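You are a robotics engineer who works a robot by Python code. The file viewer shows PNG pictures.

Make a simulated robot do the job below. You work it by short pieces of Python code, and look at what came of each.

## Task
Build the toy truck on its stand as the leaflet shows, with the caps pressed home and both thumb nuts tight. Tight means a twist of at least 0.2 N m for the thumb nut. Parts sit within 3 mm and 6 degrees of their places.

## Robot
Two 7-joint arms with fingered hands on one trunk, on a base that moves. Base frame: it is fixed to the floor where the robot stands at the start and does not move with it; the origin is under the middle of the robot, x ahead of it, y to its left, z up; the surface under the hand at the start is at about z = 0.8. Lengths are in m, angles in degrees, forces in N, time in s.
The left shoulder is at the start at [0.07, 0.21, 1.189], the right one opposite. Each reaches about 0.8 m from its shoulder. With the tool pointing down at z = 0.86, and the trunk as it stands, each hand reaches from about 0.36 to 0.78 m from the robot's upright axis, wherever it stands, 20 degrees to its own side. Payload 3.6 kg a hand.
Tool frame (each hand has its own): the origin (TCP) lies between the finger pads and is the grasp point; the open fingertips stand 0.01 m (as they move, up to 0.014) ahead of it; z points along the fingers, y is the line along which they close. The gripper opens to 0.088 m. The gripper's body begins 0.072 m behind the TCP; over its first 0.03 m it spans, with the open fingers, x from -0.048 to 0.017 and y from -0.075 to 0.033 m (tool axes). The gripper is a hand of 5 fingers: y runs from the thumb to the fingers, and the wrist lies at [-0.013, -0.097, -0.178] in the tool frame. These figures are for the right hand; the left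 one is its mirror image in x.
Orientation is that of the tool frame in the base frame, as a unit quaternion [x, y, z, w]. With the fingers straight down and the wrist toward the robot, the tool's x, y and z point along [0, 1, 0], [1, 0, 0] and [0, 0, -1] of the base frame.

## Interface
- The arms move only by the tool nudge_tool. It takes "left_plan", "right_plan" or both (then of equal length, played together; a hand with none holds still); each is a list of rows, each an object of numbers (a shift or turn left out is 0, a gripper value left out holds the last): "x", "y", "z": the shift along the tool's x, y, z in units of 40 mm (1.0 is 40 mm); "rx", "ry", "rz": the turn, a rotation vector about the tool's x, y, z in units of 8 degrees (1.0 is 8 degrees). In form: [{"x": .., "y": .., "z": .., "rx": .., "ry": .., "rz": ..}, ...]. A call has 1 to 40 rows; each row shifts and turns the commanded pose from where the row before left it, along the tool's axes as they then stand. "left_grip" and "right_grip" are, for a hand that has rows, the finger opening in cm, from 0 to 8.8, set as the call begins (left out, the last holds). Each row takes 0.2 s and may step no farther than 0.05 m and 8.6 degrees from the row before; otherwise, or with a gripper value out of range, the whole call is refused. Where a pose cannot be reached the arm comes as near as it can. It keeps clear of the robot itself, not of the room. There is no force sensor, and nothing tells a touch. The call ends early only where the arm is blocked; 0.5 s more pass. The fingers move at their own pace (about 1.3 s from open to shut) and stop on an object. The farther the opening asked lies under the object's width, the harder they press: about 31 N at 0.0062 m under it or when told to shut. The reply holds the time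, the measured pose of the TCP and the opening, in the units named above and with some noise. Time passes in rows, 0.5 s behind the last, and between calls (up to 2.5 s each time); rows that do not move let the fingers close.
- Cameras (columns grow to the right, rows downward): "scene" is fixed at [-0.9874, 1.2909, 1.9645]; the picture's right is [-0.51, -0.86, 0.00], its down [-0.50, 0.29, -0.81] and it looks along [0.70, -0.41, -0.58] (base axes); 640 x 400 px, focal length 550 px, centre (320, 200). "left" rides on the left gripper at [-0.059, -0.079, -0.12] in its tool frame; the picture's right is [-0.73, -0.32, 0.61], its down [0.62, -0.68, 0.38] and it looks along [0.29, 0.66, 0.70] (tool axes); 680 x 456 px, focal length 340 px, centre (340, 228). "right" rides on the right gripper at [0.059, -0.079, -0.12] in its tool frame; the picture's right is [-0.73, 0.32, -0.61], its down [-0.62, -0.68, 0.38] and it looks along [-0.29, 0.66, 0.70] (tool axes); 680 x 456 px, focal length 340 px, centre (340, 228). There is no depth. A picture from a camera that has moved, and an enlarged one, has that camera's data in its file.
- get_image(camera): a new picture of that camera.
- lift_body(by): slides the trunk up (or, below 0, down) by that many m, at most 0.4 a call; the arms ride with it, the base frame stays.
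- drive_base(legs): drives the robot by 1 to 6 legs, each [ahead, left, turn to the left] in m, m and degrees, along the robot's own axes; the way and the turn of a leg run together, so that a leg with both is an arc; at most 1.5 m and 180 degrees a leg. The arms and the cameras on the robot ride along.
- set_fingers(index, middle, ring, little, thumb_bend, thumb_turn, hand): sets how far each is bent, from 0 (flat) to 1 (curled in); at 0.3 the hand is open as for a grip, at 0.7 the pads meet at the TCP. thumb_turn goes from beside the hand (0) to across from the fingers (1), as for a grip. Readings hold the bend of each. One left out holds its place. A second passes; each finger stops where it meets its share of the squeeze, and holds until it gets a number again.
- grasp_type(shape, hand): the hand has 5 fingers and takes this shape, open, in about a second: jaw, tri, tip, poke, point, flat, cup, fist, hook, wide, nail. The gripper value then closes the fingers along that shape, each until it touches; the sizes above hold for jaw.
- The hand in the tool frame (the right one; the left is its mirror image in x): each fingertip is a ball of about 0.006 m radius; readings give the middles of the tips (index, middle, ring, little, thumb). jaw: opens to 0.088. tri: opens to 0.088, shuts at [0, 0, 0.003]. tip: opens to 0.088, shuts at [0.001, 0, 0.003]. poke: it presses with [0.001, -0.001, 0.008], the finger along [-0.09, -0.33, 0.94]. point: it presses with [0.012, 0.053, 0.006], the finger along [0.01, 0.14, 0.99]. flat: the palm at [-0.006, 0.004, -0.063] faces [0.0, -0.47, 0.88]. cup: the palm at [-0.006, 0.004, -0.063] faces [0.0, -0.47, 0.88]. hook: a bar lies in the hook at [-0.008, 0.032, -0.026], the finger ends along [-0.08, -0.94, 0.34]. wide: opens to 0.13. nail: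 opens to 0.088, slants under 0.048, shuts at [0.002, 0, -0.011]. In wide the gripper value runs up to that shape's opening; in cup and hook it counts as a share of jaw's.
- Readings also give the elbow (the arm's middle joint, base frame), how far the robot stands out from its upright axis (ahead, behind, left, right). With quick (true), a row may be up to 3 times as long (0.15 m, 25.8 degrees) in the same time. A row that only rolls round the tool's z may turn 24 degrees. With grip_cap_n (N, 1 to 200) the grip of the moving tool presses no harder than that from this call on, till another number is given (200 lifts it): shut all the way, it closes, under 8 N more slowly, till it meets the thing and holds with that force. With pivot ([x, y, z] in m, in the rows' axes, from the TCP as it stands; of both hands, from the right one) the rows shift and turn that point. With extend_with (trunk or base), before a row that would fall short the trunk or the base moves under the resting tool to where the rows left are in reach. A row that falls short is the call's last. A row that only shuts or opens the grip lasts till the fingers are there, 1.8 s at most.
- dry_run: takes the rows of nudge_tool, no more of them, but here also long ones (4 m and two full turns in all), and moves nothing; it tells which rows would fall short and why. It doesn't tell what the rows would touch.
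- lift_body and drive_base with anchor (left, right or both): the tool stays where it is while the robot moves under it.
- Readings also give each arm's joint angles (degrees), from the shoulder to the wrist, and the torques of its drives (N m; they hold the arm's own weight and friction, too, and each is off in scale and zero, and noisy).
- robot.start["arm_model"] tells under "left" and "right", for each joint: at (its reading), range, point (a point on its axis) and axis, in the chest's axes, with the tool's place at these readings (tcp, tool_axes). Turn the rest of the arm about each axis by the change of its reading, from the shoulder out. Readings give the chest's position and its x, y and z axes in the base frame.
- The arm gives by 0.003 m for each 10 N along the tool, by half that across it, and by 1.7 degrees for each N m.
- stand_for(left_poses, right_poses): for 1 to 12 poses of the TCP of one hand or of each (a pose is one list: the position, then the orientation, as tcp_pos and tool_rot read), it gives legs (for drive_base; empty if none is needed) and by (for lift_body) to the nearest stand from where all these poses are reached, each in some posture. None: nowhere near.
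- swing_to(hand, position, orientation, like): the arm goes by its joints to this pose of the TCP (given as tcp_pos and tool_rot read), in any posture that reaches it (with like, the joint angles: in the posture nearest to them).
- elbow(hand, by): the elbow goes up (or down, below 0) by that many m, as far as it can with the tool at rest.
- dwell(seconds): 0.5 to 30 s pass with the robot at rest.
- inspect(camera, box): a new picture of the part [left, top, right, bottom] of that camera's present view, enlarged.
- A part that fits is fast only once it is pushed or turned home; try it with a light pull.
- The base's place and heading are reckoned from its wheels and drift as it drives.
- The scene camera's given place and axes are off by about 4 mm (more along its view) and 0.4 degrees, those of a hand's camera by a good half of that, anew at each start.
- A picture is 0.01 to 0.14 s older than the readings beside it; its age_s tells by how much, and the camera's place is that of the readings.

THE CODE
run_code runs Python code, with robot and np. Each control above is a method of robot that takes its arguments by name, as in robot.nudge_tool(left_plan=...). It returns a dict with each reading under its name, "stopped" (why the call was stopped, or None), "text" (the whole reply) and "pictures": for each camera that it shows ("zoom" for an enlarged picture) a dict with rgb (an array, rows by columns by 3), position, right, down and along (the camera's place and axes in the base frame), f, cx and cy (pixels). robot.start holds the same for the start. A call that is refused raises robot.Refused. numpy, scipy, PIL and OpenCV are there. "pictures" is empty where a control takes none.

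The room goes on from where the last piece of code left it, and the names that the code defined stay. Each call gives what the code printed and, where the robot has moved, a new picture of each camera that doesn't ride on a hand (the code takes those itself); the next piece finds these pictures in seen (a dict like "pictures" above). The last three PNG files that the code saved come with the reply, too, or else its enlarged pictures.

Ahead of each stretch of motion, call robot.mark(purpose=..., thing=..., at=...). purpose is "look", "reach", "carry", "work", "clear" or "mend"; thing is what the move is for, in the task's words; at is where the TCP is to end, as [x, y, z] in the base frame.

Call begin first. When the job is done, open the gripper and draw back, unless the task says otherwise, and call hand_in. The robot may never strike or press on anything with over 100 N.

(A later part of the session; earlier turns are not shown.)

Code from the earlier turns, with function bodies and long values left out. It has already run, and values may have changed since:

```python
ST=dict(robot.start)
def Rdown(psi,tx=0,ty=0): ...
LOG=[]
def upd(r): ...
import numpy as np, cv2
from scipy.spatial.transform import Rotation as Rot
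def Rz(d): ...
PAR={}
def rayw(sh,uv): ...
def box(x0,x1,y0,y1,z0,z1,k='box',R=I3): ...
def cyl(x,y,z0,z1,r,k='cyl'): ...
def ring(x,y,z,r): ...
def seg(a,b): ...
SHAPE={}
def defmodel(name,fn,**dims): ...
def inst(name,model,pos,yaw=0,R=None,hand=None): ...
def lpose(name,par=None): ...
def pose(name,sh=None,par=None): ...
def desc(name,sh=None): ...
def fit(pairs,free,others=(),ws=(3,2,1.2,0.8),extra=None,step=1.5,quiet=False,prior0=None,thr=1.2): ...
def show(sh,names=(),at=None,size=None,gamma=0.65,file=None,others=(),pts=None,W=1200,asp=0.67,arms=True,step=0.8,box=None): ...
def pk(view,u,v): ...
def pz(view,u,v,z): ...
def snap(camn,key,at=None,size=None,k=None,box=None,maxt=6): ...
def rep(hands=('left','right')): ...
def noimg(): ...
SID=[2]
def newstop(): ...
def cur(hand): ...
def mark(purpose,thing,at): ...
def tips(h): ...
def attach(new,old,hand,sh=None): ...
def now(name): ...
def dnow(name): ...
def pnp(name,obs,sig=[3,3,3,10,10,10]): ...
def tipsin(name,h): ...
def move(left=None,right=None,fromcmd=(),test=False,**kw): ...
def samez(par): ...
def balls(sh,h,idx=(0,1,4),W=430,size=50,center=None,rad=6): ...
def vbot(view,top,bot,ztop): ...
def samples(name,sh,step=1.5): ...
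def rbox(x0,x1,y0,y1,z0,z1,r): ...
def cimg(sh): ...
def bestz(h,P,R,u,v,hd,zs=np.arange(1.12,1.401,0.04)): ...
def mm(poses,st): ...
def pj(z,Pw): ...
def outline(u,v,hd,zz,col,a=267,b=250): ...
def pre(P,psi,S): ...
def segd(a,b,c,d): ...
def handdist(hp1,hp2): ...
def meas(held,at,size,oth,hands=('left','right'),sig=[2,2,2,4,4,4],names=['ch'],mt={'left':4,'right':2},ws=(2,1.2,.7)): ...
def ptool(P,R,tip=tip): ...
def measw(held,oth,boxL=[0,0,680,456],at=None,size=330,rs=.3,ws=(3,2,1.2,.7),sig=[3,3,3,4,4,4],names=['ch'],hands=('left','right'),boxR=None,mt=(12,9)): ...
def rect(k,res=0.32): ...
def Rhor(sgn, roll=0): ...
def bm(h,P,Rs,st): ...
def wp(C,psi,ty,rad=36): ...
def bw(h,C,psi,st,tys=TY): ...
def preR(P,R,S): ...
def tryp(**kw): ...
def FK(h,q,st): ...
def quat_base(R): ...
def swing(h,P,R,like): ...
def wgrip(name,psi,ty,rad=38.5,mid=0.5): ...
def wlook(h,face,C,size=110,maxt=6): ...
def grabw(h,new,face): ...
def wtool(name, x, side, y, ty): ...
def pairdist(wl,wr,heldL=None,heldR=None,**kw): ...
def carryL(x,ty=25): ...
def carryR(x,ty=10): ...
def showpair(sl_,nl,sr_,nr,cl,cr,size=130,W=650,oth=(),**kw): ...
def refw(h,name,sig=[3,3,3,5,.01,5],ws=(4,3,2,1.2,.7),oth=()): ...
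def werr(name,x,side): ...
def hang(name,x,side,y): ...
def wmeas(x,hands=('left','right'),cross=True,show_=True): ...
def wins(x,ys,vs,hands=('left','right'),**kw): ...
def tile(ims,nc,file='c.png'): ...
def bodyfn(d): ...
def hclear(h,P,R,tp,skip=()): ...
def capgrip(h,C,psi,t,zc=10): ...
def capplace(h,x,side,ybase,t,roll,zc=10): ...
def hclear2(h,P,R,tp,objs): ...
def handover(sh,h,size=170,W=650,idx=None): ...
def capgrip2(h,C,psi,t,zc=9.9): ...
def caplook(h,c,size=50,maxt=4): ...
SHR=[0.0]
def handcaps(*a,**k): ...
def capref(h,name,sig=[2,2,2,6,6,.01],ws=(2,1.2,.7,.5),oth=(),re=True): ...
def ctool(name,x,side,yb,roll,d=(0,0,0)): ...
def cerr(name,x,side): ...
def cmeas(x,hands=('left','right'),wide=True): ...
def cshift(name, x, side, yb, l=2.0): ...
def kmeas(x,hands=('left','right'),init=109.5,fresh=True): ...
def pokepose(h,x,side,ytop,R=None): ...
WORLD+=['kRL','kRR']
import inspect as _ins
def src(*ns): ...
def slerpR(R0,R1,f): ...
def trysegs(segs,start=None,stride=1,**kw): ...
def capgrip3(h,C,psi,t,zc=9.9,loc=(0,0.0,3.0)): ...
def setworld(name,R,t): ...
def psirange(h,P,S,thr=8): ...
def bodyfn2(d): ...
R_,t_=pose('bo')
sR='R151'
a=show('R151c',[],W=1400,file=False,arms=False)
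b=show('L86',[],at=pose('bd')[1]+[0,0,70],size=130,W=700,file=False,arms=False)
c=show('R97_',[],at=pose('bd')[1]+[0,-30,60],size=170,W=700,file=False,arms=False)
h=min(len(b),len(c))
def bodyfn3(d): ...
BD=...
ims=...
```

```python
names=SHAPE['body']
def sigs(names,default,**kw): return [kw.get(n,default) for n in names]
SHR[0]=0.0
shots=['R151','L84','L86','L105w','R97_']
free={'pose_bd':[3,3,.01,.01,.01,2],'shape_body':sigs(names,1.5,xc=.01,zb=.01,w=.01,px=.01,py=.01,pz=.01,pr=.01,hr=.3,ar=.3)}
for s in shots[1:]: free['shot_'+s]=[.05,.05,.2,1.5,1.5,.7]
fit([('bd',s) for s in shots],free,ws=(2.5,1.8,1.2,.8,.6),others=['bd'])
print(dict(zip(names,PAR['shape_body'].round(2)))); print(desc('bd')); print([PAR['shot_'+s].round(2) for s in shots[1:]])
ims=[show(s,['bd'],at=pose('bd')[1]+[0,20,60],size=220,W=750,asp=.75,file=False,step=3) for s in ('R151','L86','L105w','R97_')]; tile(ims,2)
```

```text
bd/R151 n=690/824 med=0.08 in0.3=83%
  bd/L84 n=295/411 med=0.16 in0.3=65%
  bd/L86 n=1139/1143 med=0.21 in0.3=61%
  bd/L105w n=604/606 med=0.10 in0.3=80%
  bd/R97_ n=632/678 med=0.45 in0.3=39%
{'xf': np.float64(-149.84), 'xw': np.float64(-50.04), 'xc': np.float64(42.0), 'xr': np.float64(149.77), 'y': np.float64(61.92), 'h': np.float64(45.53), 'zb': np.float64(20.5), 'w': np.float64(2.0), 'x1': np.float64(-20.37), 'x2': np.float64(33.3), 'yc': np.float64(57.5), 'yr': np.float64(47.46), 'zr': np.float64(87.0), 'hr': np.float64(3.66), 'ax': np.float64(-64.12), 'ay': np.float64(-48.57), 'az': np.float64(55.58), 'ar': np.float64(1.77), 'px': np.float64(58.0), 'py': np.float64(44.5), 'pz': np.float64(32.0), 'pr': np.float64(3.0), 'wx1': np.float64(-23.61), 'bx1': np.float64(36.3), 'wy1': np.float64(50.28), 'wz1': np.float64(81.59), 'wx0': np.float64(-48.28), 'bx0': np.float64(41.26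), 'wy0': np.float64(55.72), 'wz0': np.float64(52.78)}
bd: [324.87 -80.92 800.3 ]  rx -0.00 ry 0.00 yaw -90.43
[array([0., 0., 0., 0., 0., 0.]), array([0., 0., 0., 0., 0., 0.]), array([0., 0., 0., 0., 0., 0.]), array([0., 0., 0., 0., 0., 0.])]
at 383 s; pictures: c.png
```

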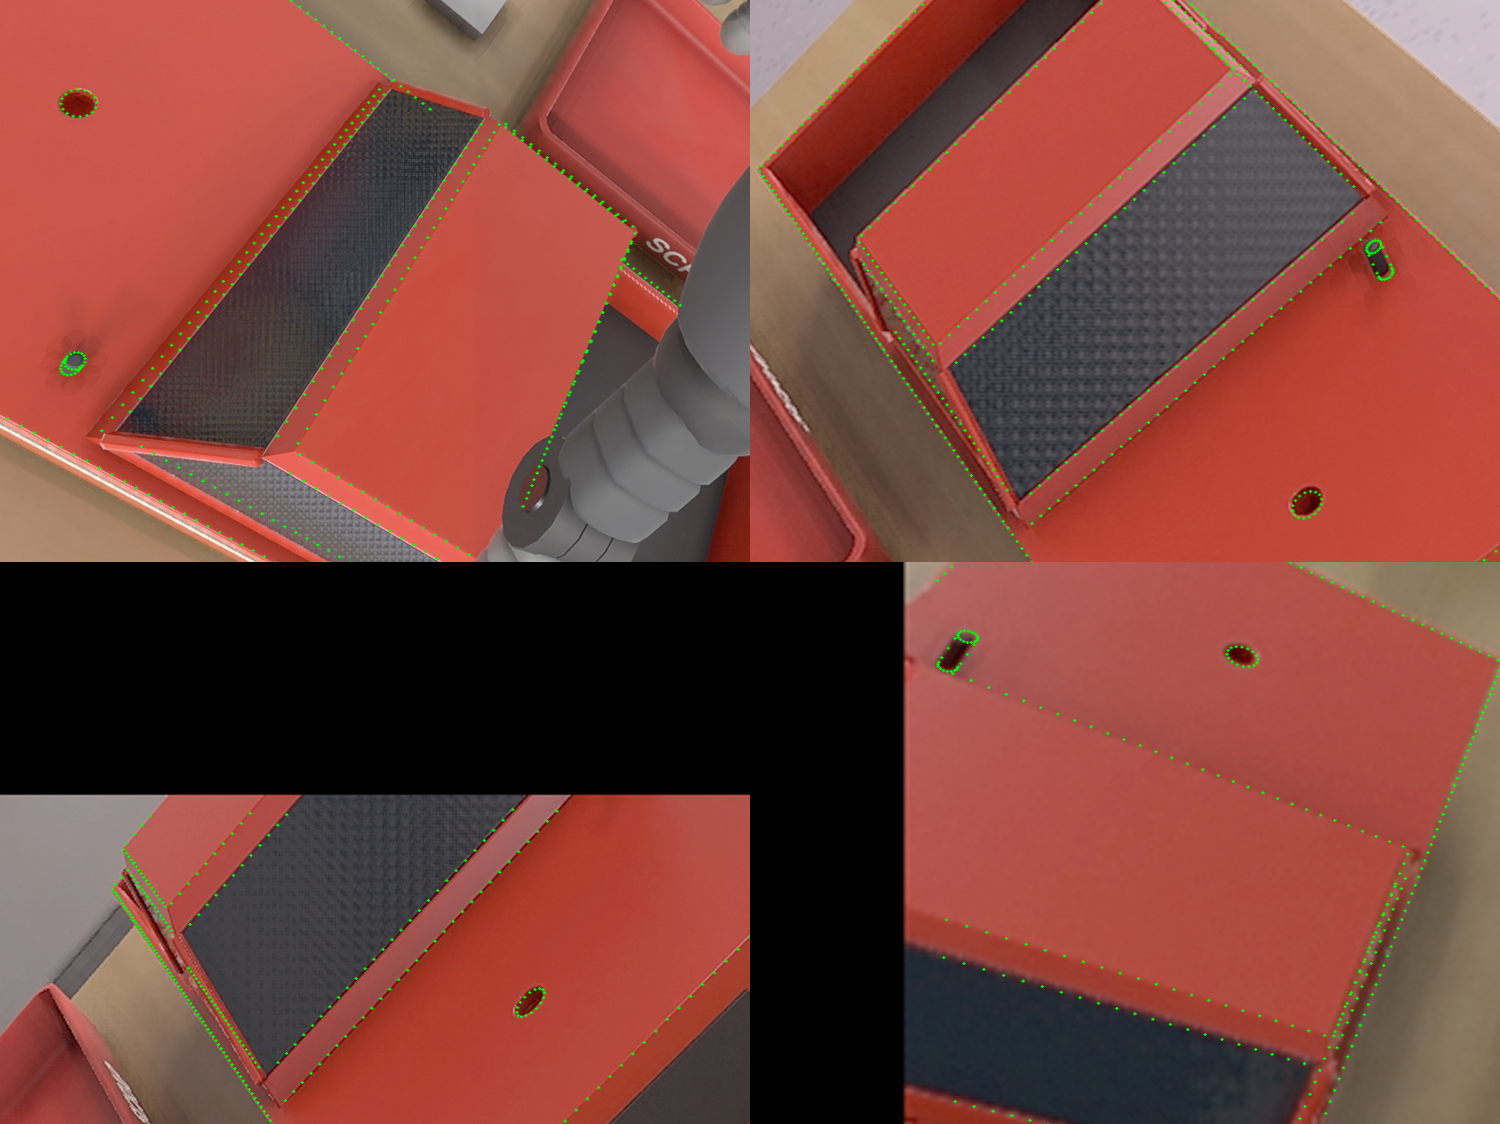

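```python
a=show('R151c',[],W=1400,file=False,arms=False); Rb_,tb_=pose('bd')
def loc(view,u,v,z): return (Rb_.T@(np.array(pz(view,u,v,800.3+z))-tb_)).round(2)
for nm,u,v,z in (('cab base corner',285,343,45.5),('cab base front',572,0,45.5),('side win low',380,376,51),('side win low',820,622,51),('front win low',342,332,51),('front win low',608,2,51),('win top corner',618,382,81.5),('side win top',995,603,81.5),('front win top',864,2,81.5),('roof corner',678,370,87),('roof side',1015,577,87),('body edge',0,238,45.5),('body edge',722,622,45.5)):
    print(nm,loc('R151c',u,v,z))
```

```text
cab base corner [-51.79 -58.23  45.5 ]
cab base front [-51.29  -9.02  45.5 ]
side win low [-41.31 -57.12  51.  ]
side win low [ 22.08 -57.41  51.  ]
front win low [-47.84 -55.23  51.  ]
front win low [-47.64  -8.33  51.  ]
win top corner [-23.61 -50.24  81.5 ]
side win top [ 29.03 -50.43  81.5 ]
front win top [-23.88  -0.2   81.5 ]
roof corner [-19.96 -47.35  87.  ]
roof side [ 27.36 -48.02  87.  ]
body edge [-82.3  -62.17  45.5 ]
body edge [ 12.19 -61.79  45.5 ]
at 383 s; pictures: none, as the robot has not moved
```

```python
def setshape(m,**kw):
    for k,v in kw.items(): PAR['shape_'+m][SHAPE[m].index(k)]=v
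setshape('body',xw=-51.5,yc=58.2,wy0=57.2,wz0=51,wx0=-47.7,x1=-20,xf=-150,xr=150,y=62)
free={'pose_bd':[3,3,.01,.01,.01,2],'shape_body':sigs(names,.7,xc=.01,zb=.01,w=.01,px=.01,py=.01,pz=.01,pr=.01,hr=.3,ar=.3,yc=.01,xf=.1,xr=.1,y=.1)}
EK={'L84':'err_84_left','L86':'err_86_left','L105w':'err_105_left','R97_':'err_97_right'}
print({k:PAR[k].round(2) for k in EK.values()})
for k in EK.values(): free[k]=[.05,.05,.15,1.5,1.5,1.0]
fit([('bd',s) for s in shots+['R151c']],free,ws=(1.2,.8,.6,.5),others=['bd'])
print({k:float(v) for k,v in zip(names,PAR['shape_body'].round(2))}); print(desc('bd')); print({k:PAR[k].round(2) for k in EK.values()})
ims=[show(s,['bd'],at=pose('bd')[1]+[0,20,60],size=220,W=750,asp=.75,file=False,step=3) for s in ('R151','L86','L105w','R97_')]; tile(ims,2)
```

```text
{'err_84_left': array([ 0.52, -0.1 ,  0.05, -0.67, -0.29,  0.26]), 'err_86_left': array([0., 0., 0., 0., 0., 0.]), 'err_105_left': array([ 0.04, -0.08, -0.02, -0.9 ,  0.59,  0.18]), 'err_97_right': array([ 0.  ,  0.  , -0.  , -0.52, -1.6 ,  0.81])}
  bd/R151 n=777/820 med=0.05 in0.3=95%
  bd/L84 n=423/429 med=0.16 in0.3=71%
  bd/L86 n=1143/1145 med=0.22 in0.3=61%
  bd/L105w n=606/608 med=0.11 in0.3=71%
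  bd/R97_ n=624/675 med=0.28 in0.3=51%
  bd/R151c n=410/443 med=0.06 in0.3=99%
{'xf': -149.99, 'xw': -51.6, 'xc': 42.0, 'xr': 149.98, 'y': 61.87, 'h': 44.89, 'zb': 20.5, 'w': 2.0, 'x1': -20.03, 'x2': 33.63, 'yc': 58.2, 'yr': 47.24, 'zr': 86.38, 'hr': 3.61, 'ax': -63.93, 'ay': -48.46, 'az': 54.95, 'ar': 1.81, 'px': 58.0, 'py': 44.5, 'pz': 32.0, 'pr': 3.0, 'wx1': -23.35, 'bx1': 36.69, 'wy1': 50.03, 'wz1': 80.7, 'wx0': -47.97, 'bx0': 41.07, 'wy0': 57.36, 'wz0': 51.06}
bd: [324.71 -80.74 800.3 ]  rx -0.00 ry 0.00 yaw -90.54
{'err_84_left': array([ 0.47, -0.12, -0.02, -0.79,  0.99,  2.19]), 'err_86_left': array([-0.04, -0.03, -0.16,  0.73,  1.04, -0.28]), 'err_105_left': array([ 0.09, -0.08, -0.15, -0.41,  0.83, -0.2 ]), 'err_97_right': array([ 0.02,  0.  , -0.17, -0.65, -2.52,  0.72])}
at 383 s; pictures: c.png
```

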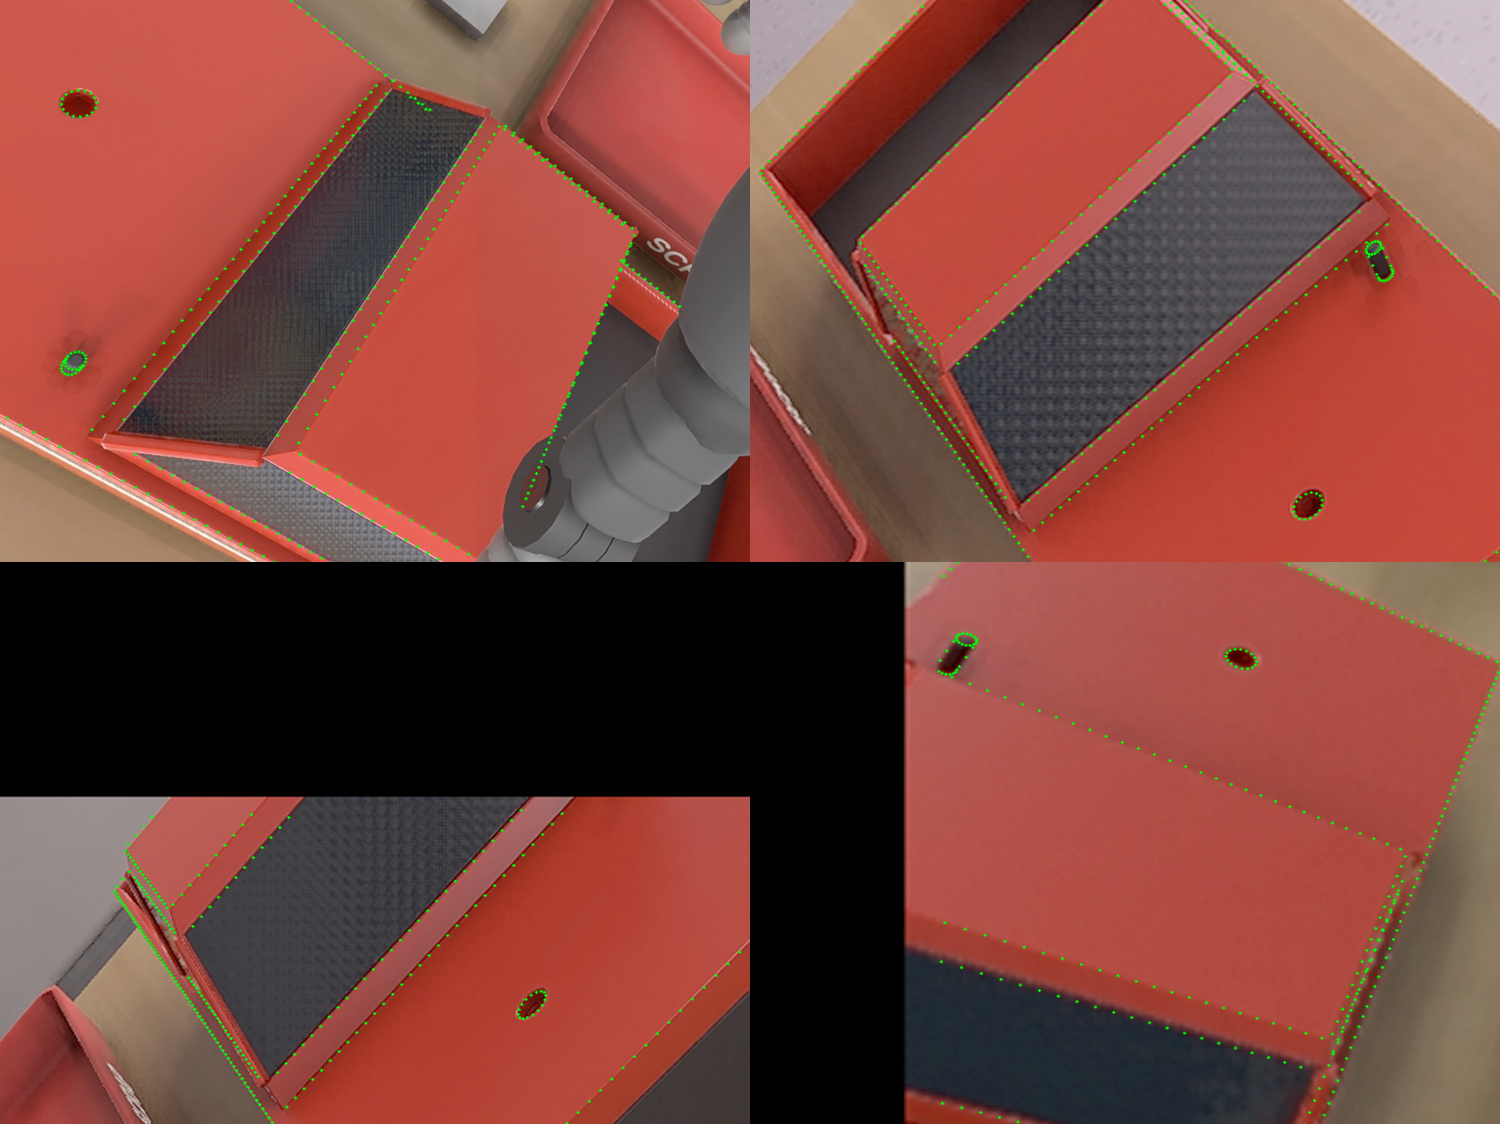

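```python
Rb_,tb_=pose('bd'); RgB=Rdown(-0.54); PgB=Rb_@np.array([-2,0,71.5])+tb_
print(PgB.round(1),hclear2('right',PgB,RgB,ST['right_fingertips'],['bo','tray']))
move(right=[(PgB+[0,0,25],RgB,22),(PgB,RgB,12)],cap=8)
tipsin('bd','right')
s='R%d'%SID[0]; snap('right',s,box=[0,60,400,456],maxt=9); k='err_%d_right'%SID[0]
fit([('bd',s)],{k:[.05,.05,.05,2,2,2]},ws=(2,1.2,.7),others=['bd']); print(PAR[k].round(2)); tipsin('bd','right')
show(s,['bd'],W=1100,step=3); None
```

```text
[324.7 -78.7 871.8] [(6.3, [-39, 57, -23], [381, -118, 895]), (56.1, [4, 70, -10], [394, -75, 882])]
right rows 6 at [324.7 -79.3 873. ] off [-0.1 -0.5  1.2] deg [-0.27  0.13  0.16] w 129.6 q [-45.1, 14.5, 55.9, 104.6, 66.7, -56.1, -41.6]
stop 152 t 384.9 chest z 1.3105
right tips tool [[4.4, 69.7, -12.3], [-9.3, 70.5, -11.4], [-23.2, 72.7, -13.7], [0.2, -70.7, -13.0]] bend [0.13, 0.15, 0.11, 0.0, 0.0, 1.0]
tips in bd [[-6.1, 69.6, 84.8], [7.6, 70.5, 83.9], [-1.5, -70.8, 85.8]]
  bd/R152 n=581/619 med=0.03 in0.3=98%
[-0.01 -0.01 -0.03  0.14 -0.59 -1.  ]
right tips tool [[4.4, 69.7, -12.3], [-9.3, 70.5, -11.4], [-23.2, 72.7, -13.7], [0.2, -70.7, -13.0]] bend [0.13, 0.15, 0.11, 0.0, 0.0, 1.0]
tips in bd [[-5.5, 69.8, 83.8], [8.2, 70.6, 83.0], [-1.0, -70.6, 84.8]]
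at 385 s; pictures: scene, R152.png
```

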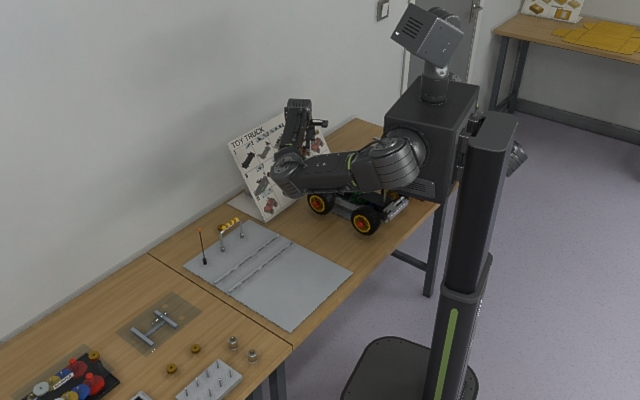

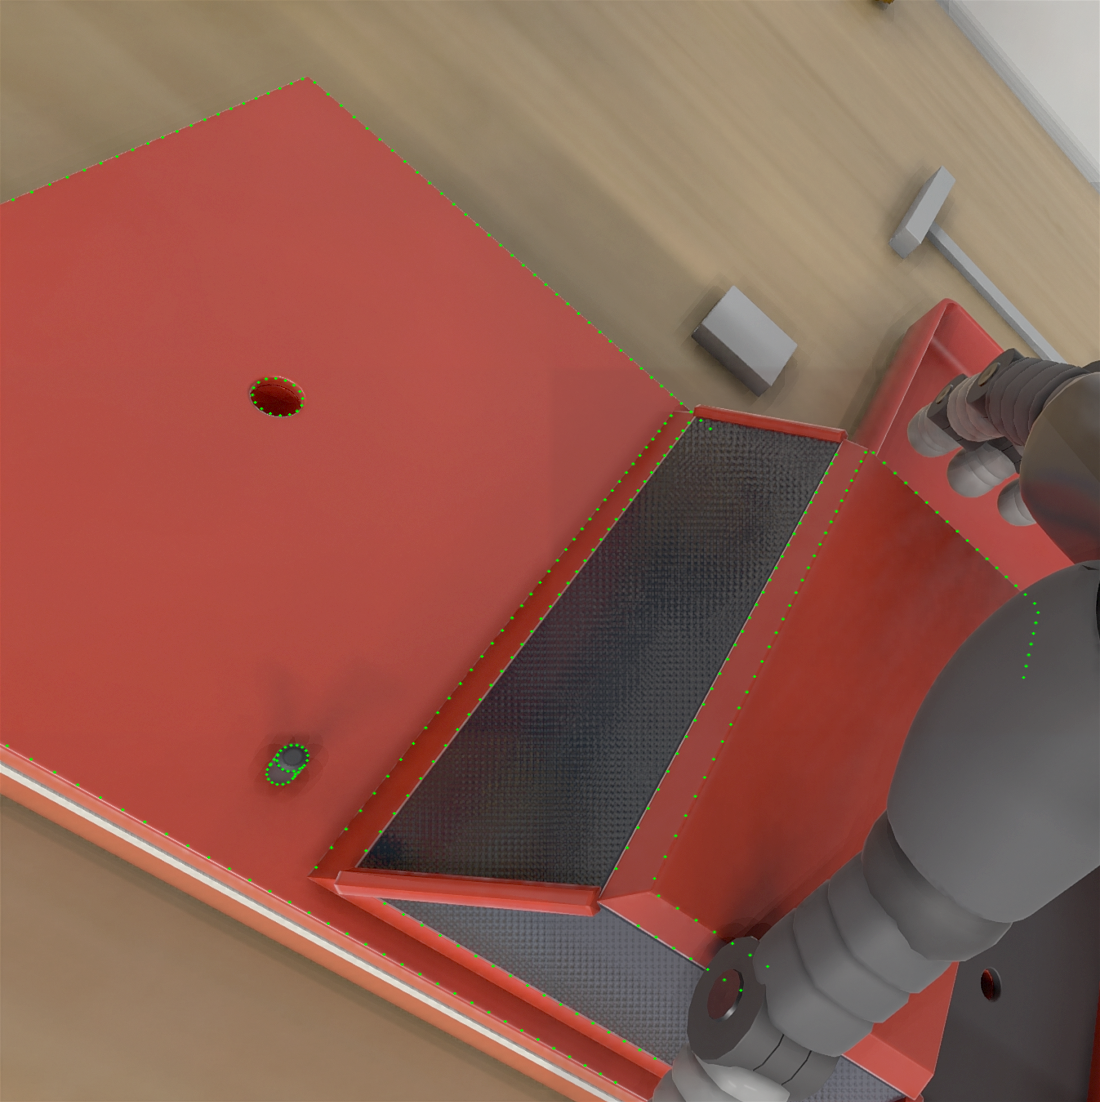

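```python
snap('right','R152b',box=[300,330,440,456],maxt=4)
upd(robot.set_fingers(hand='right',index=0.7,middle=0.7,ring=0.7,thumb_bend=0.7)); newstop(); rep(('right',))
attach('bdA','bd','right','R152')
s='R%d'%SID[0]; snap('right',s,box=[0,60,440,456],maxt=12)
fit([('bdA',s)],{'pose_bdA':[3,3,3,3,3,3]},ws=(3,2,1.2,.7),others=['bdA']); print(dnow('bdA')); tipsin('bdA','right'); print(ST['right_fingertips'])
a=show(s,['bdA'],W=900,step=3,file=False); b=show('R152b',['bd'],W=600,step=1,file=False,arms=False); tile([a,b],2)
```

```text
right [325.3 -80.1 873. ] psi -0.3 z [-0.0033 -0.0049 -1.    ] w 101.2 q [-45.2, 14.6, 55.9, 104.7, 66.6, -56.2, -41.3]
t 386.3 chest z 1.3105
  bdA/R153 n=444/637 med=0.02 in0.3=96%
bdA: [326.6  -82.04 799.34] rx 0.09 ry 0.51 yaw -90.18
right tips tool [[10.3, 62.8, -4.8], [-12.2, 62.2, -3.7], [-30.1, 61.3, -7.5], [-9.4, -51.2, 0.5]] bend [0.2, 0.21, 0.21, 0.0, 0.19, 1.0]
tips in bdA [[-12.8, 61.6, 78.0], [9.7, 61.0, 77.2], [6.7, -52.4, 73.5]]
[[0.0103, 0.0628, -0.0048], [-0.0122, 0.0622, -0.0037], [-0.0301, 0.0613, -0.0075], [-0.0391, 0.0653, -0.0312], [-0.0094, -0.0512, 0.0005]]
at 386 s; pictures: scene, c.png
```

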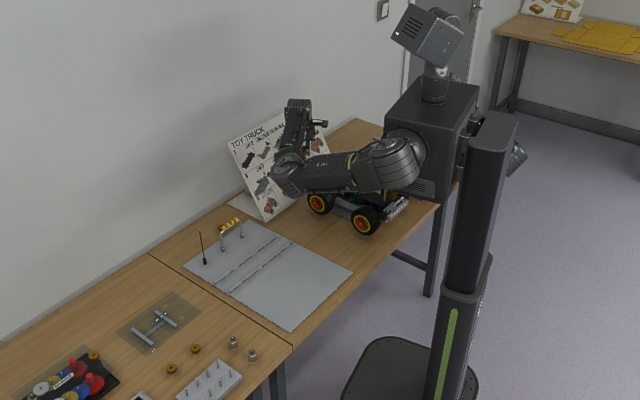

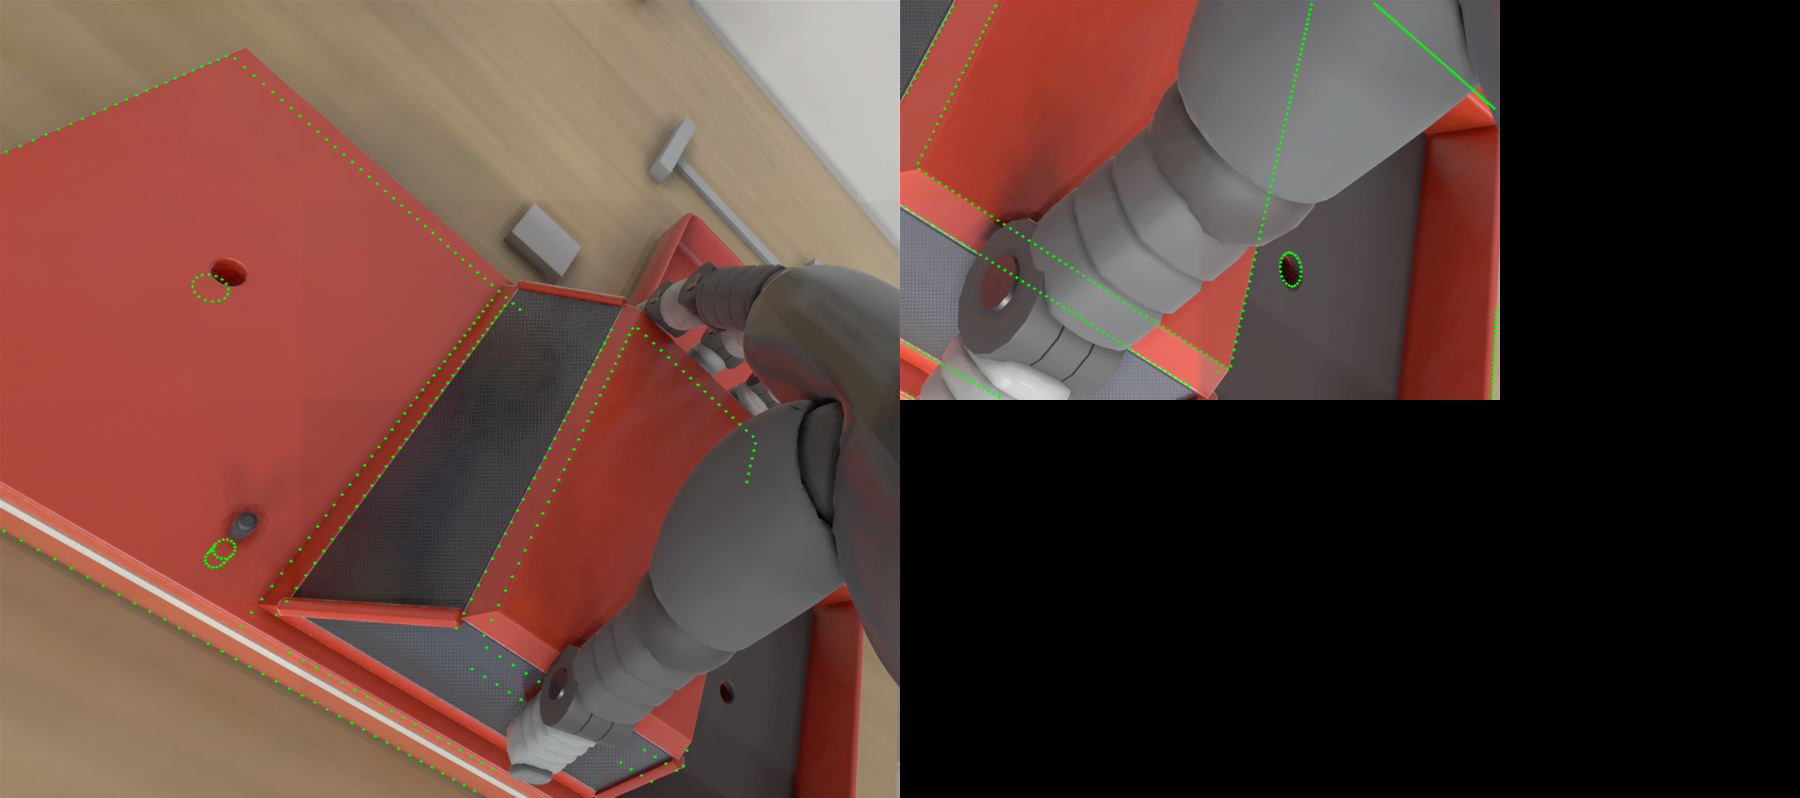

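```python
R_,t_=pose('bd'); setworld('bdA',R_,t_+[5.5,0,0])
fit([('bdA',s)],{'pose_bdA':[3,3,3,3,3,3]},ws=(4,3,2,1.2,.7),others=['bdA']); print(dnow('bdA')); tipsin('bdA','right'); R_,t_=now('bdA'); print(((tips('right')-t_)@R_).round(1))
a=show(s,['bdA'],W=1100,step=3,file=False); tile([a],1); print(ST['right_joint torques'])
```

```text
bdA/R153 n=544/623 med=0.09 in0.3=90%
bdA: [332.04 -82.55 801.22] rx 1.54 ry -0.23 yaw -90.13
right tips tool [[10.3, 62.8, -4.8], [-12.2, 62.2, -3.7], [-30.1, 61.3, -7.5], [-9.4, -51.2, 0.5]] bend [0.2, 0.21, 0.21, 0.0, 0.19, 1.0]
tips in bdA [[-12.3, 58.1, 74.8], [10.2, 57.4, 73.8], [7.1, -56.1, 73.0]]
right tips tool [[10.3, 62.8, -4.8], [-12.2, 62.2, -3.7], [-30.1, 61.3, -7.5], [-9.4, -51.2, 0.5]] bend [0.2, 0.21, 0.21, 0.0, 0.19, 1.0]
[[-12.3  58.1  74.8]
 [ 10.2  57.4  73.8]
 [ 28.1  56.6  77.6]
 [ 37.1  61.3 101.2]
 [  7.1 -56.1  73. ]]
[-5.08, 6.71, 4.0, 2.32, 0.19, 0.43, -0.04]
at 386 s; pictures: c.png
```

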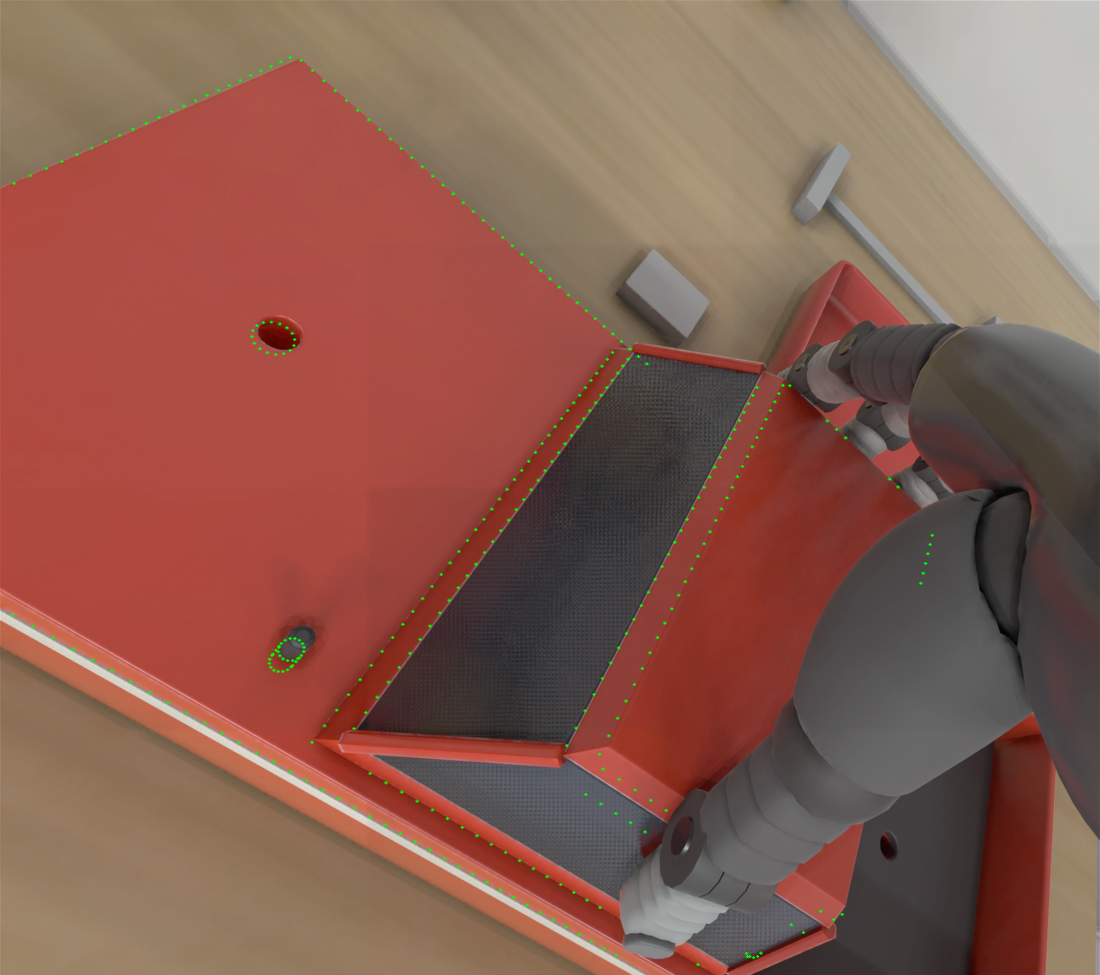

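```python
D=dict(zip(SHAPE['body'],PAR['shape_body']))
pnp('bdA',[(s,279,332,(-105,0,D['h'])),(s,303,636,(D['ax'],D['ay'],D['az'])),(s,299,59,(-150,62,D['h'])),(s,567,751,(D['wx1'],-D['wy1'],D['wz1'])),(s,888,845,(105,0,D['zb'])),(s,609,746,(D['x1'],-D['yr'],D['zr']))])
print(dnow('bdA'))
fit([('bdA',s)],{'pose_bdA':[3,3,3,3,3,3]},ws=(1.2,.7,.5),others=['bdA']); print(dnow('bdA')); R_,t_=now('bdA'); print(((tips('right')-t_)@R_).round(1))
a=show(s,['bdA'],W=1100,step=3,file=False); tile([a],1)
```

```text
pnp rms 0.14
bdA: [332.09 -82.16 800.72] rx -0.59 ry 0.11 yaw -90.15
  bdA/R153 n=580/611 med=0.03 in0.3=98%
bdA: [332.72 -82.41 800.6 ] rx -0.01 ry -0.00 yaw -90.17
right tips tool [[10.3, 62.8, -4.8], [-12.2, 62.2, -3.7], [-30.1, 61.3, -7.5], [-9.4, -51.2, 0.5]] bend [0.2, 0.21, 0.21, 0.0, 0.19, 1.0]
[[-12.5  55.4  76.9]
 [ 10.   54.7  75.9]
 [ 27.9  53.8  79.8]
 [ 36.8  57.9 103.6]
 [  7.  -58.7  72.1]]
at 386 s; pictures: c.png
```

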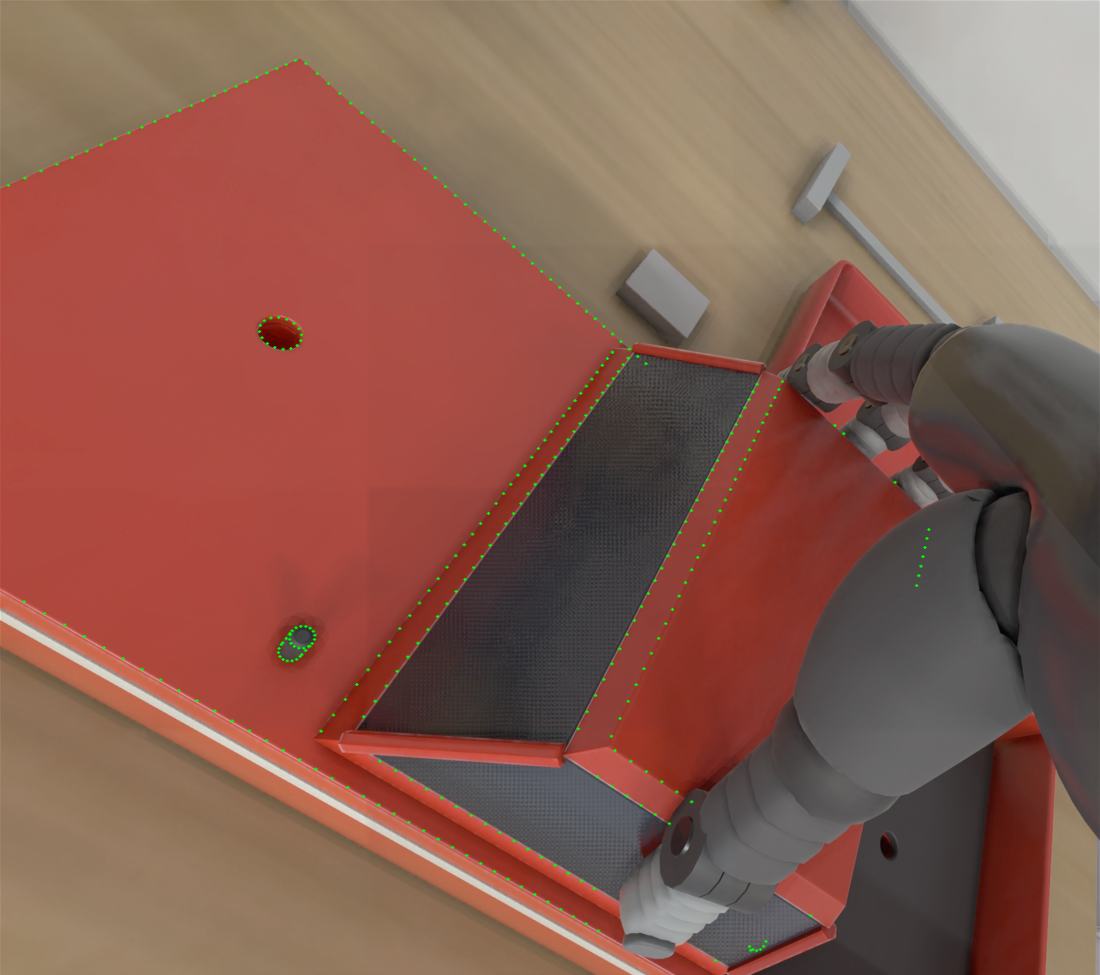

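```python
def bmeas(h='right',name='bdA',ws=(2,1.2,.7,.5),sig=[2,2,2,3,3,3],showit=True,oth=()):
    s='R%d'%SID[0]; snap('right',s,box=[0,60,440,456],maxt=12); R0,t0=lpose(name); R0=R0.copy(); t0=t0.copy()
    fit([(name,s)],{'pose_'+name:sig},ws=ws,others=[name]+list(oth)); R1,t1=lpose(name); c=np.array([0,0,73.])
    print('in hand: pinch point moved',(R1@c+t1-R0@c-t0).round(2),'turn',np.degrees(Rot.from_matrix(R1@R0.T).as_rotvec()).round(2),'t',ST['t']); print(dnow(name))
    R_,t_=now(name); Rt,tt=cur('right'); print(((np.array(ST['right_fingertips'])*1000@Rt.T+tt-t_)@R_).round(1)[[0,1,2,4]].tolist())
    if showit: tile([show(s,[name],W=900,step=3,file=False)],1)
    return s
WORLD.remove('bo')
Rt,tt=cur('right'); mark('carry','red body',[419,262,960])
move(right=[(tt+[0,0,12],Rt,4)],hold=2)
bmeas(); print(ST['right_joint torques'])
```

```text
right rows 7 at [325.8 -79.6 883.9] off [ 0.5  0.5 -1.1] deg [ 0.03 -0.02 -0.09] w 97.5 q [-46.0, 14.8, 56.8, 106.6, 66.7, -57.2, -39.8]
stop 154 t 388.1 chest z 1.3105
  bdA/R154 n=340/617 med=0.11 in0.3=85%
in hand: pinch point moved [ 0.23 -0.71 -0.48] turn [0.01 1.21 0.41] t 388.1
bdA: [332.55 -80.09 812.05] rx -0.00 ry 1.24 yaw -90.68
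[[-12.3, 54.0, 76.7], [9.0, 54.8, 74.2], [28.4, 52.1, 78.8], [5.0, -57.1, 70.8]]
[-4.65, 6.67, 4.7, 2.78, 0.37, 0.52, -0.08]
at 388 s; pictures: scene, c.png
```

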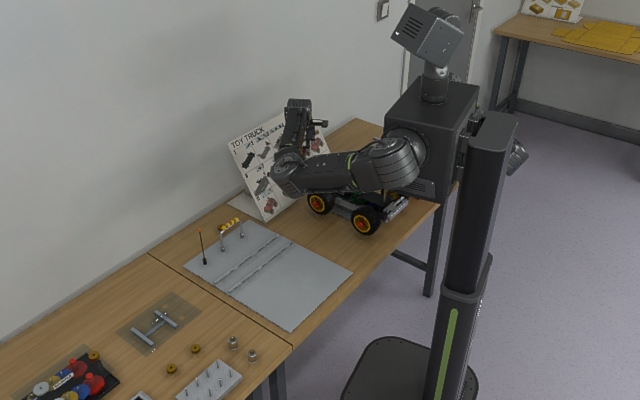

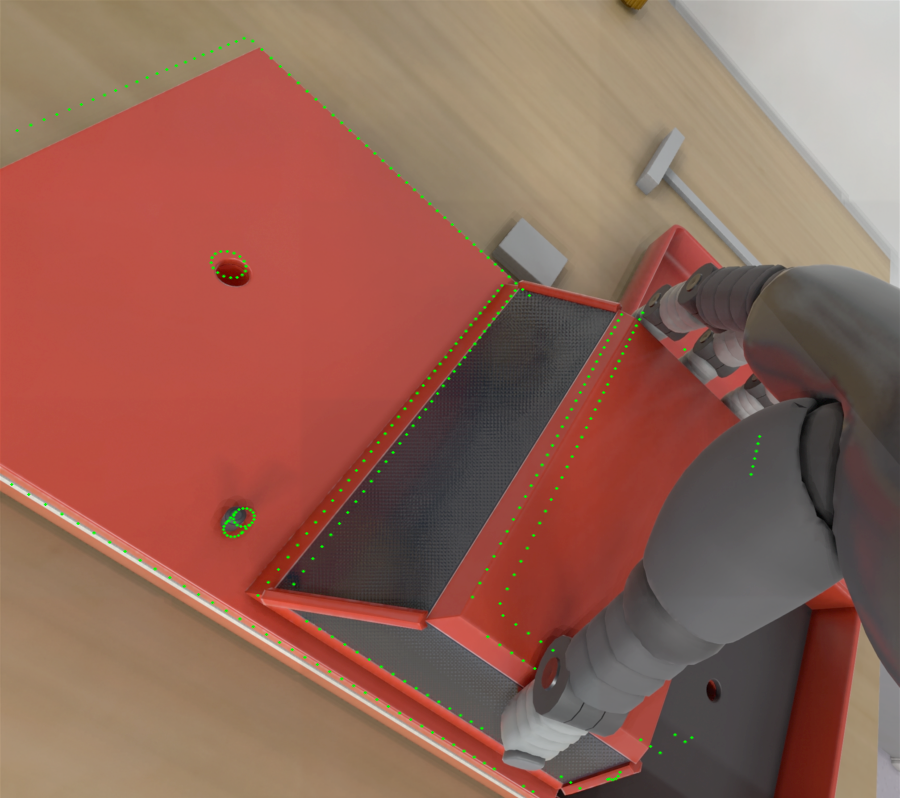

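```python
s='R154'
KP=[(-105,0,D['h']),(D['ax'],D['ay'],D['az']),(-150,62,D['h']),(D['wx1'],-D['wy1'],D['wz1']),(105,0,D['zb']),(D['x1'],-D['yr'],D['zr'])]
pnp('bdA',[(s,u,v,k) for (u,v),k in zip([(232,271),(236,514),(260,48),(425,622),(713,690),(462,617)],KP)])
print(dnow('bdA'))
fit([('bdA',s)],{'pose_bdA':[3,3,3,3,3,3]},ws=(1.5,1.0,.7,.5),others=['bdA']); print(dnow('bdA')); R_,t_=now('bdA'); print(((tips('right')-t_)@R_).round(1))
print('corners z',[round(float((R_@np.array(c)+t_)[2]),1) for c in ([-150,62,0],[-150,-62,0],[150,62,0],[150,-62,0])])
a=show(s,['bdA'],W=1000,step=3,file=False); tile([a],1)
```

```text
pnp rms 0.23
bdA: [337.41 -80.64 805.88] rx 4.17 ry 0.15 yaw -91.94
  bdA/R154 n=608/661 med=0.03 in0.3=98%
bdA: [338.13 -80.82 805.5 ] rx 4.53 ry 0.03 yaw -91.90
right tips tool [[9.9, 60.8, -5.3], [-11.4, 61.5, -2.3], [-30.9, 58.7, -6.3], [-6.7, -50.3, 1.4]] bend [0.22, 0.22, 0.23, 0.0, 0.33, 1.0]
[[-12.4  54.6  79.4]
 [  8.9  55.6  76.4]
 [ 28.4  53.7  80.7]
 [ 37.7  62.3 104.4]
 [  7.2 -56.2  81.9]]
corners z [810.5, 800.7, 810.3, 800.5]
at 388 s; pictures: c.png
```

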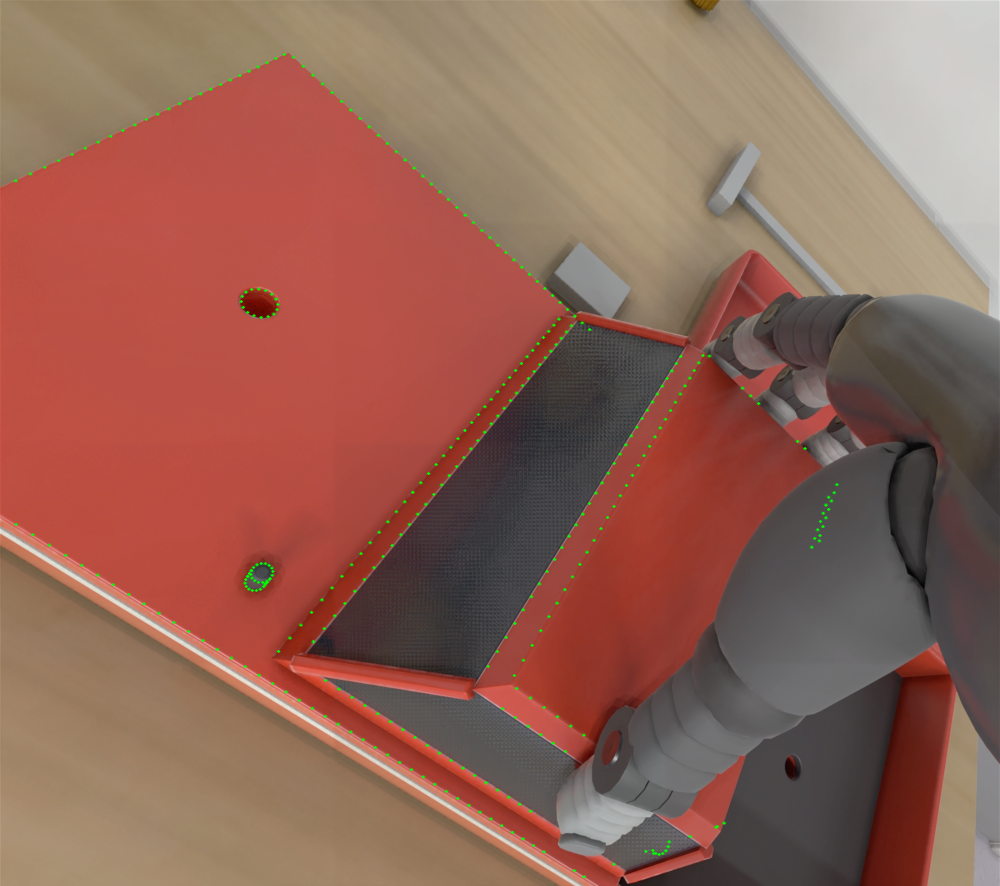

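```python
Rt,tt=cur('right'); tp=np.array(ST['right_fingertips'])*1000
snap('right','R154t',at=Rt@(tp[4]+[0,0,-12])+tt,size=50,maxt=4); snap('right','R154f',at=Rt@(tp[1]+[0,0,-12])+tt,size=70,maxt=4)
a=show('R154t',[],W=750,file=False,arms=False,at=Rt@(tp[4]+[0,0,-12])+tt,size=60,asp=.9,pts=[Rt@tp[4]+tt]); b=show('R154f',[],W=750,file=False,arms=False,at=Rt@(tp[1]+[0,0,-12])+tt,size=80,asp=.9,pts=[Rt@p+tt for p in tp[:3]]); tile([a,b],2)
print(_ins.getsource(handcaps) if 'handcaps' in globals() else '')
```

```text
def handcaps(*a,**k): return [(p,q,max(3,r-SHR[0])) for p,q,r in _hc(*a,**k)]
at 388 s; pictures: c.png
```

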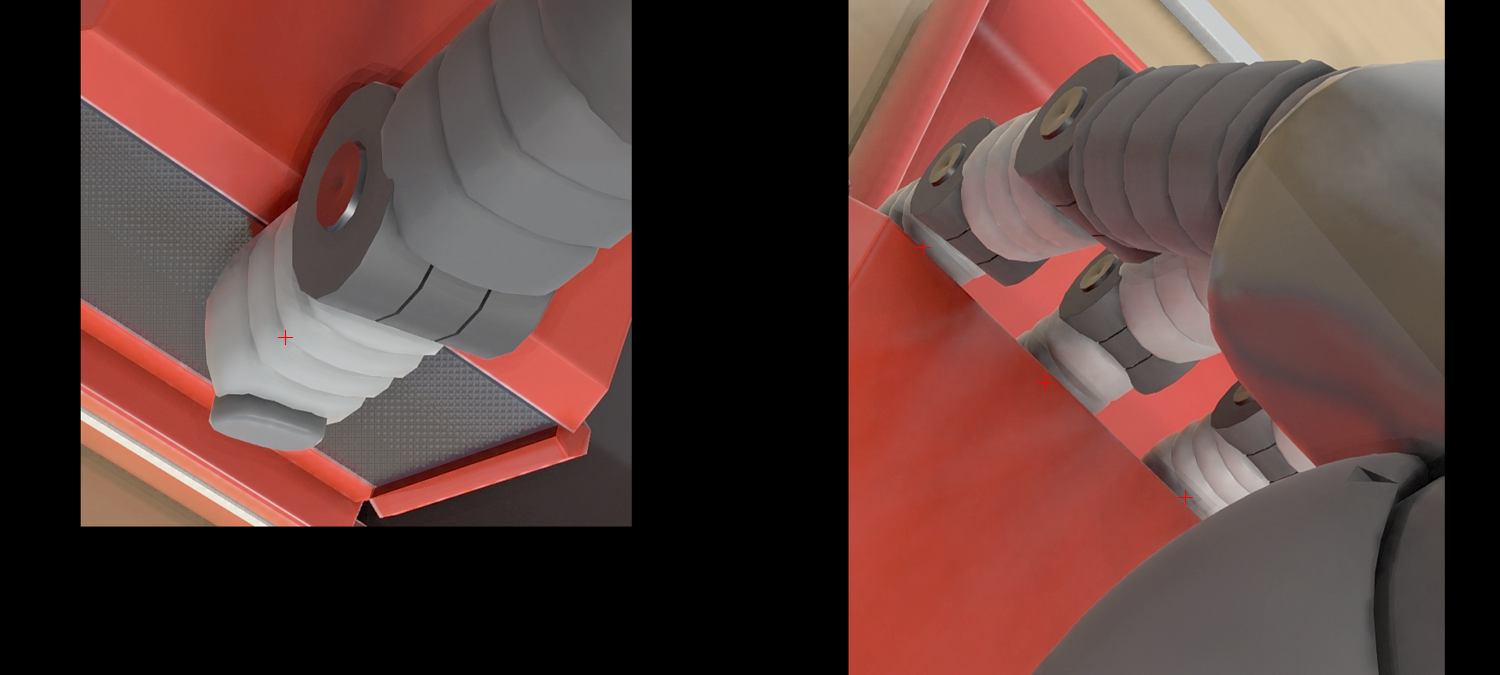

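```python
def raytool(view,u,v,x,h='right',sh=None):
    sh_,uv=pk(view,u,v); t0,d=rayw(sh_,uv); Rt,tt=cur(h) if sh is None else sh; t0=Rt.T@(t0-tt); d=Rt.T@d; return (t0+d*(x-t0[0])/d[0]).round(1)
print('tip',tp[4])
for dx in (5,7,9): print('thumb ring',raytool('R154t',340,186,tp[4][0]+dx), 'nail',raytool('R154t',266,420,tp[4][0]))
print('ring edge',raytool('R154t',380,82,tp[4][0]+7),raytool('R154t',305,300,tp[4][0]+7))
print('index tip',tp[0]); 
for dx in (4,6): print('DIP',raytool('R154f',948-750,163,tp[0][0]+dx-1),'PIP',raytool('R154f',1064-750,112,tp[0][0]+dx-2))
print('mid tip',tp[1],'DIP',raytool('R154f',1097-750,272,tp[1][0]+5))
for i,l in enumerate(LOG[-8:]): print(l.get('t'),l.get('right_bend'),(np.array(l.get('right_fingertips'))*1000)[[0,1,4]].round(1).tolist())
```

```text
tip [ -6.7 -50.3   1.4]
thumb ring [ -1.7 -41.8  -7. ] nail [ -6.7 -56.   -0.3]
thumb ring [  0.3 -43.1 -10.7] nail [ -6.7 -56.   -0.3]
thumb ring [  2.3 -44.3 -14.3] nail [ -6.7 -56.   -0.3]
ring edge [  0.3 -35.2 -10.6] [  0.3 -51.  -11.9]
index tip [ 9.9 60.8 -5.3]
DIP [12.9 69.8 -8.6] PIP [ 11.9  64.1 -26.9]
DIP [ 14.9  63.6 -13.3] PIP [ 13.9  58.2 -30.8]
mid tip [-11.4  61.5  -2.3] DIP [ -6.4  68.4 -12.9]
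373.3 [0.64, 1.0, 1.0, 1.0, 0.62, 1.0] [[-0.1, 12.7, 2.8], [-7.8, -1.9, -49.8], [0.0, -14.0, 1.7]]
374.5 [0.63, 1.0, 1.0, 1.0, 0.61, 1.0] [[0.5, 12.4, 2.6], [-7.6, -1.9, -47.7], [0.9, -16.4, 3.4]]
375.9 [0.62, 0.97, 0.99, 1.0, 0.62, 1.0] [[-0.5, 14.2, 3.9], [-7.2, -3.0, -45.1], [2.3, -16.5, 2.7]]
382.3 [0.54, 0.93, 0.95, 0.96, 0.56, 1.0] [[0.5, 23.6, 4.2], [-6.9, -3.5, -40.0], [1.5, -24.3, 3.8]]
383.2 [0.14, 0.19, 0.2, 0.17, 0.0, 1.0] [[4.5, 69.5, -10.3], [-9.0, 66.1, -9.1], [-1.0, -70.1, -10.7]]
384.9 [0.13, 0.15, 0.11, 0.0, 0.0, 1.0] [[4.4, 69.7, -12.3], [-9.3, 70.5, -11.4], [0.2, -70.7, -13.0]]
386.3 [0.2, 0.21, 0.21, 0.0, 0.19, 1.0] [[10.3, 62.8, -4.8], [-12.2, 62.2, -3.7], [-9.4, -51.2, 0.5]]
388.1 [0.22, 0.22, 0.23, 0.0, 0.33, 1.0] [[9.9, 60.8, -5.3], [-11.4, 61.5, -2.3], [-6.7, -50.3, 1.4]]
at 388 s; pictures: none, as the robot has not moved
```

```python
Rt,tt=cur('right'); mark('mend','red body',tt+[0,0,-10])
move(right=[(tt+[0,0,-10],Rt,4)],cap=12)
upd(robot.set_fingers(hand='right',index=0.12,middle=0.13,ring=0.10,thumb_bend=0.25)); newstop(); rep(('right',)); tips('right')
R_,t_=pose('bd'); inst('bd2','body',[335,-81,800.3],R=Rz(-91.5))
s='R%d'%SID[0]; snap('right',s,box=[0,60,440,456],maxt=12)
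show(s,['bd2'],W=1000,step=3,file='c'); None
```

```text
right rows 4 at [326.8 -79.3 876.3] off [1.  0.3 2.4] deg [-0.09  0.12 -0.04] w 98.7 q [-45.5, 14.8, 56.0, 105.4, 66.3, -56.5, -40.5]
stop 155 t 389.3 chest z 1.3098
right [325.1 -79.  874.4] psi -0.4 z [-0.0029 -0.0044 -1.    ] w 106.9 q [-45.4, 14.5, 56.0, 105.1, 66.6, -56.2, -41.1]
t 390.6 chest z 1.3092
right tips tool [[7.1, 66.8, -8.0], [-8.2, 70.6, -2.8], [-25.9, 66.9, -9.2], [-11.1, -53.0, -1.5]] bend [0.15, 0.15, 0.16, 0.0, 0.2, 1.0]
at 391 s; pictures: scene, c.png
```

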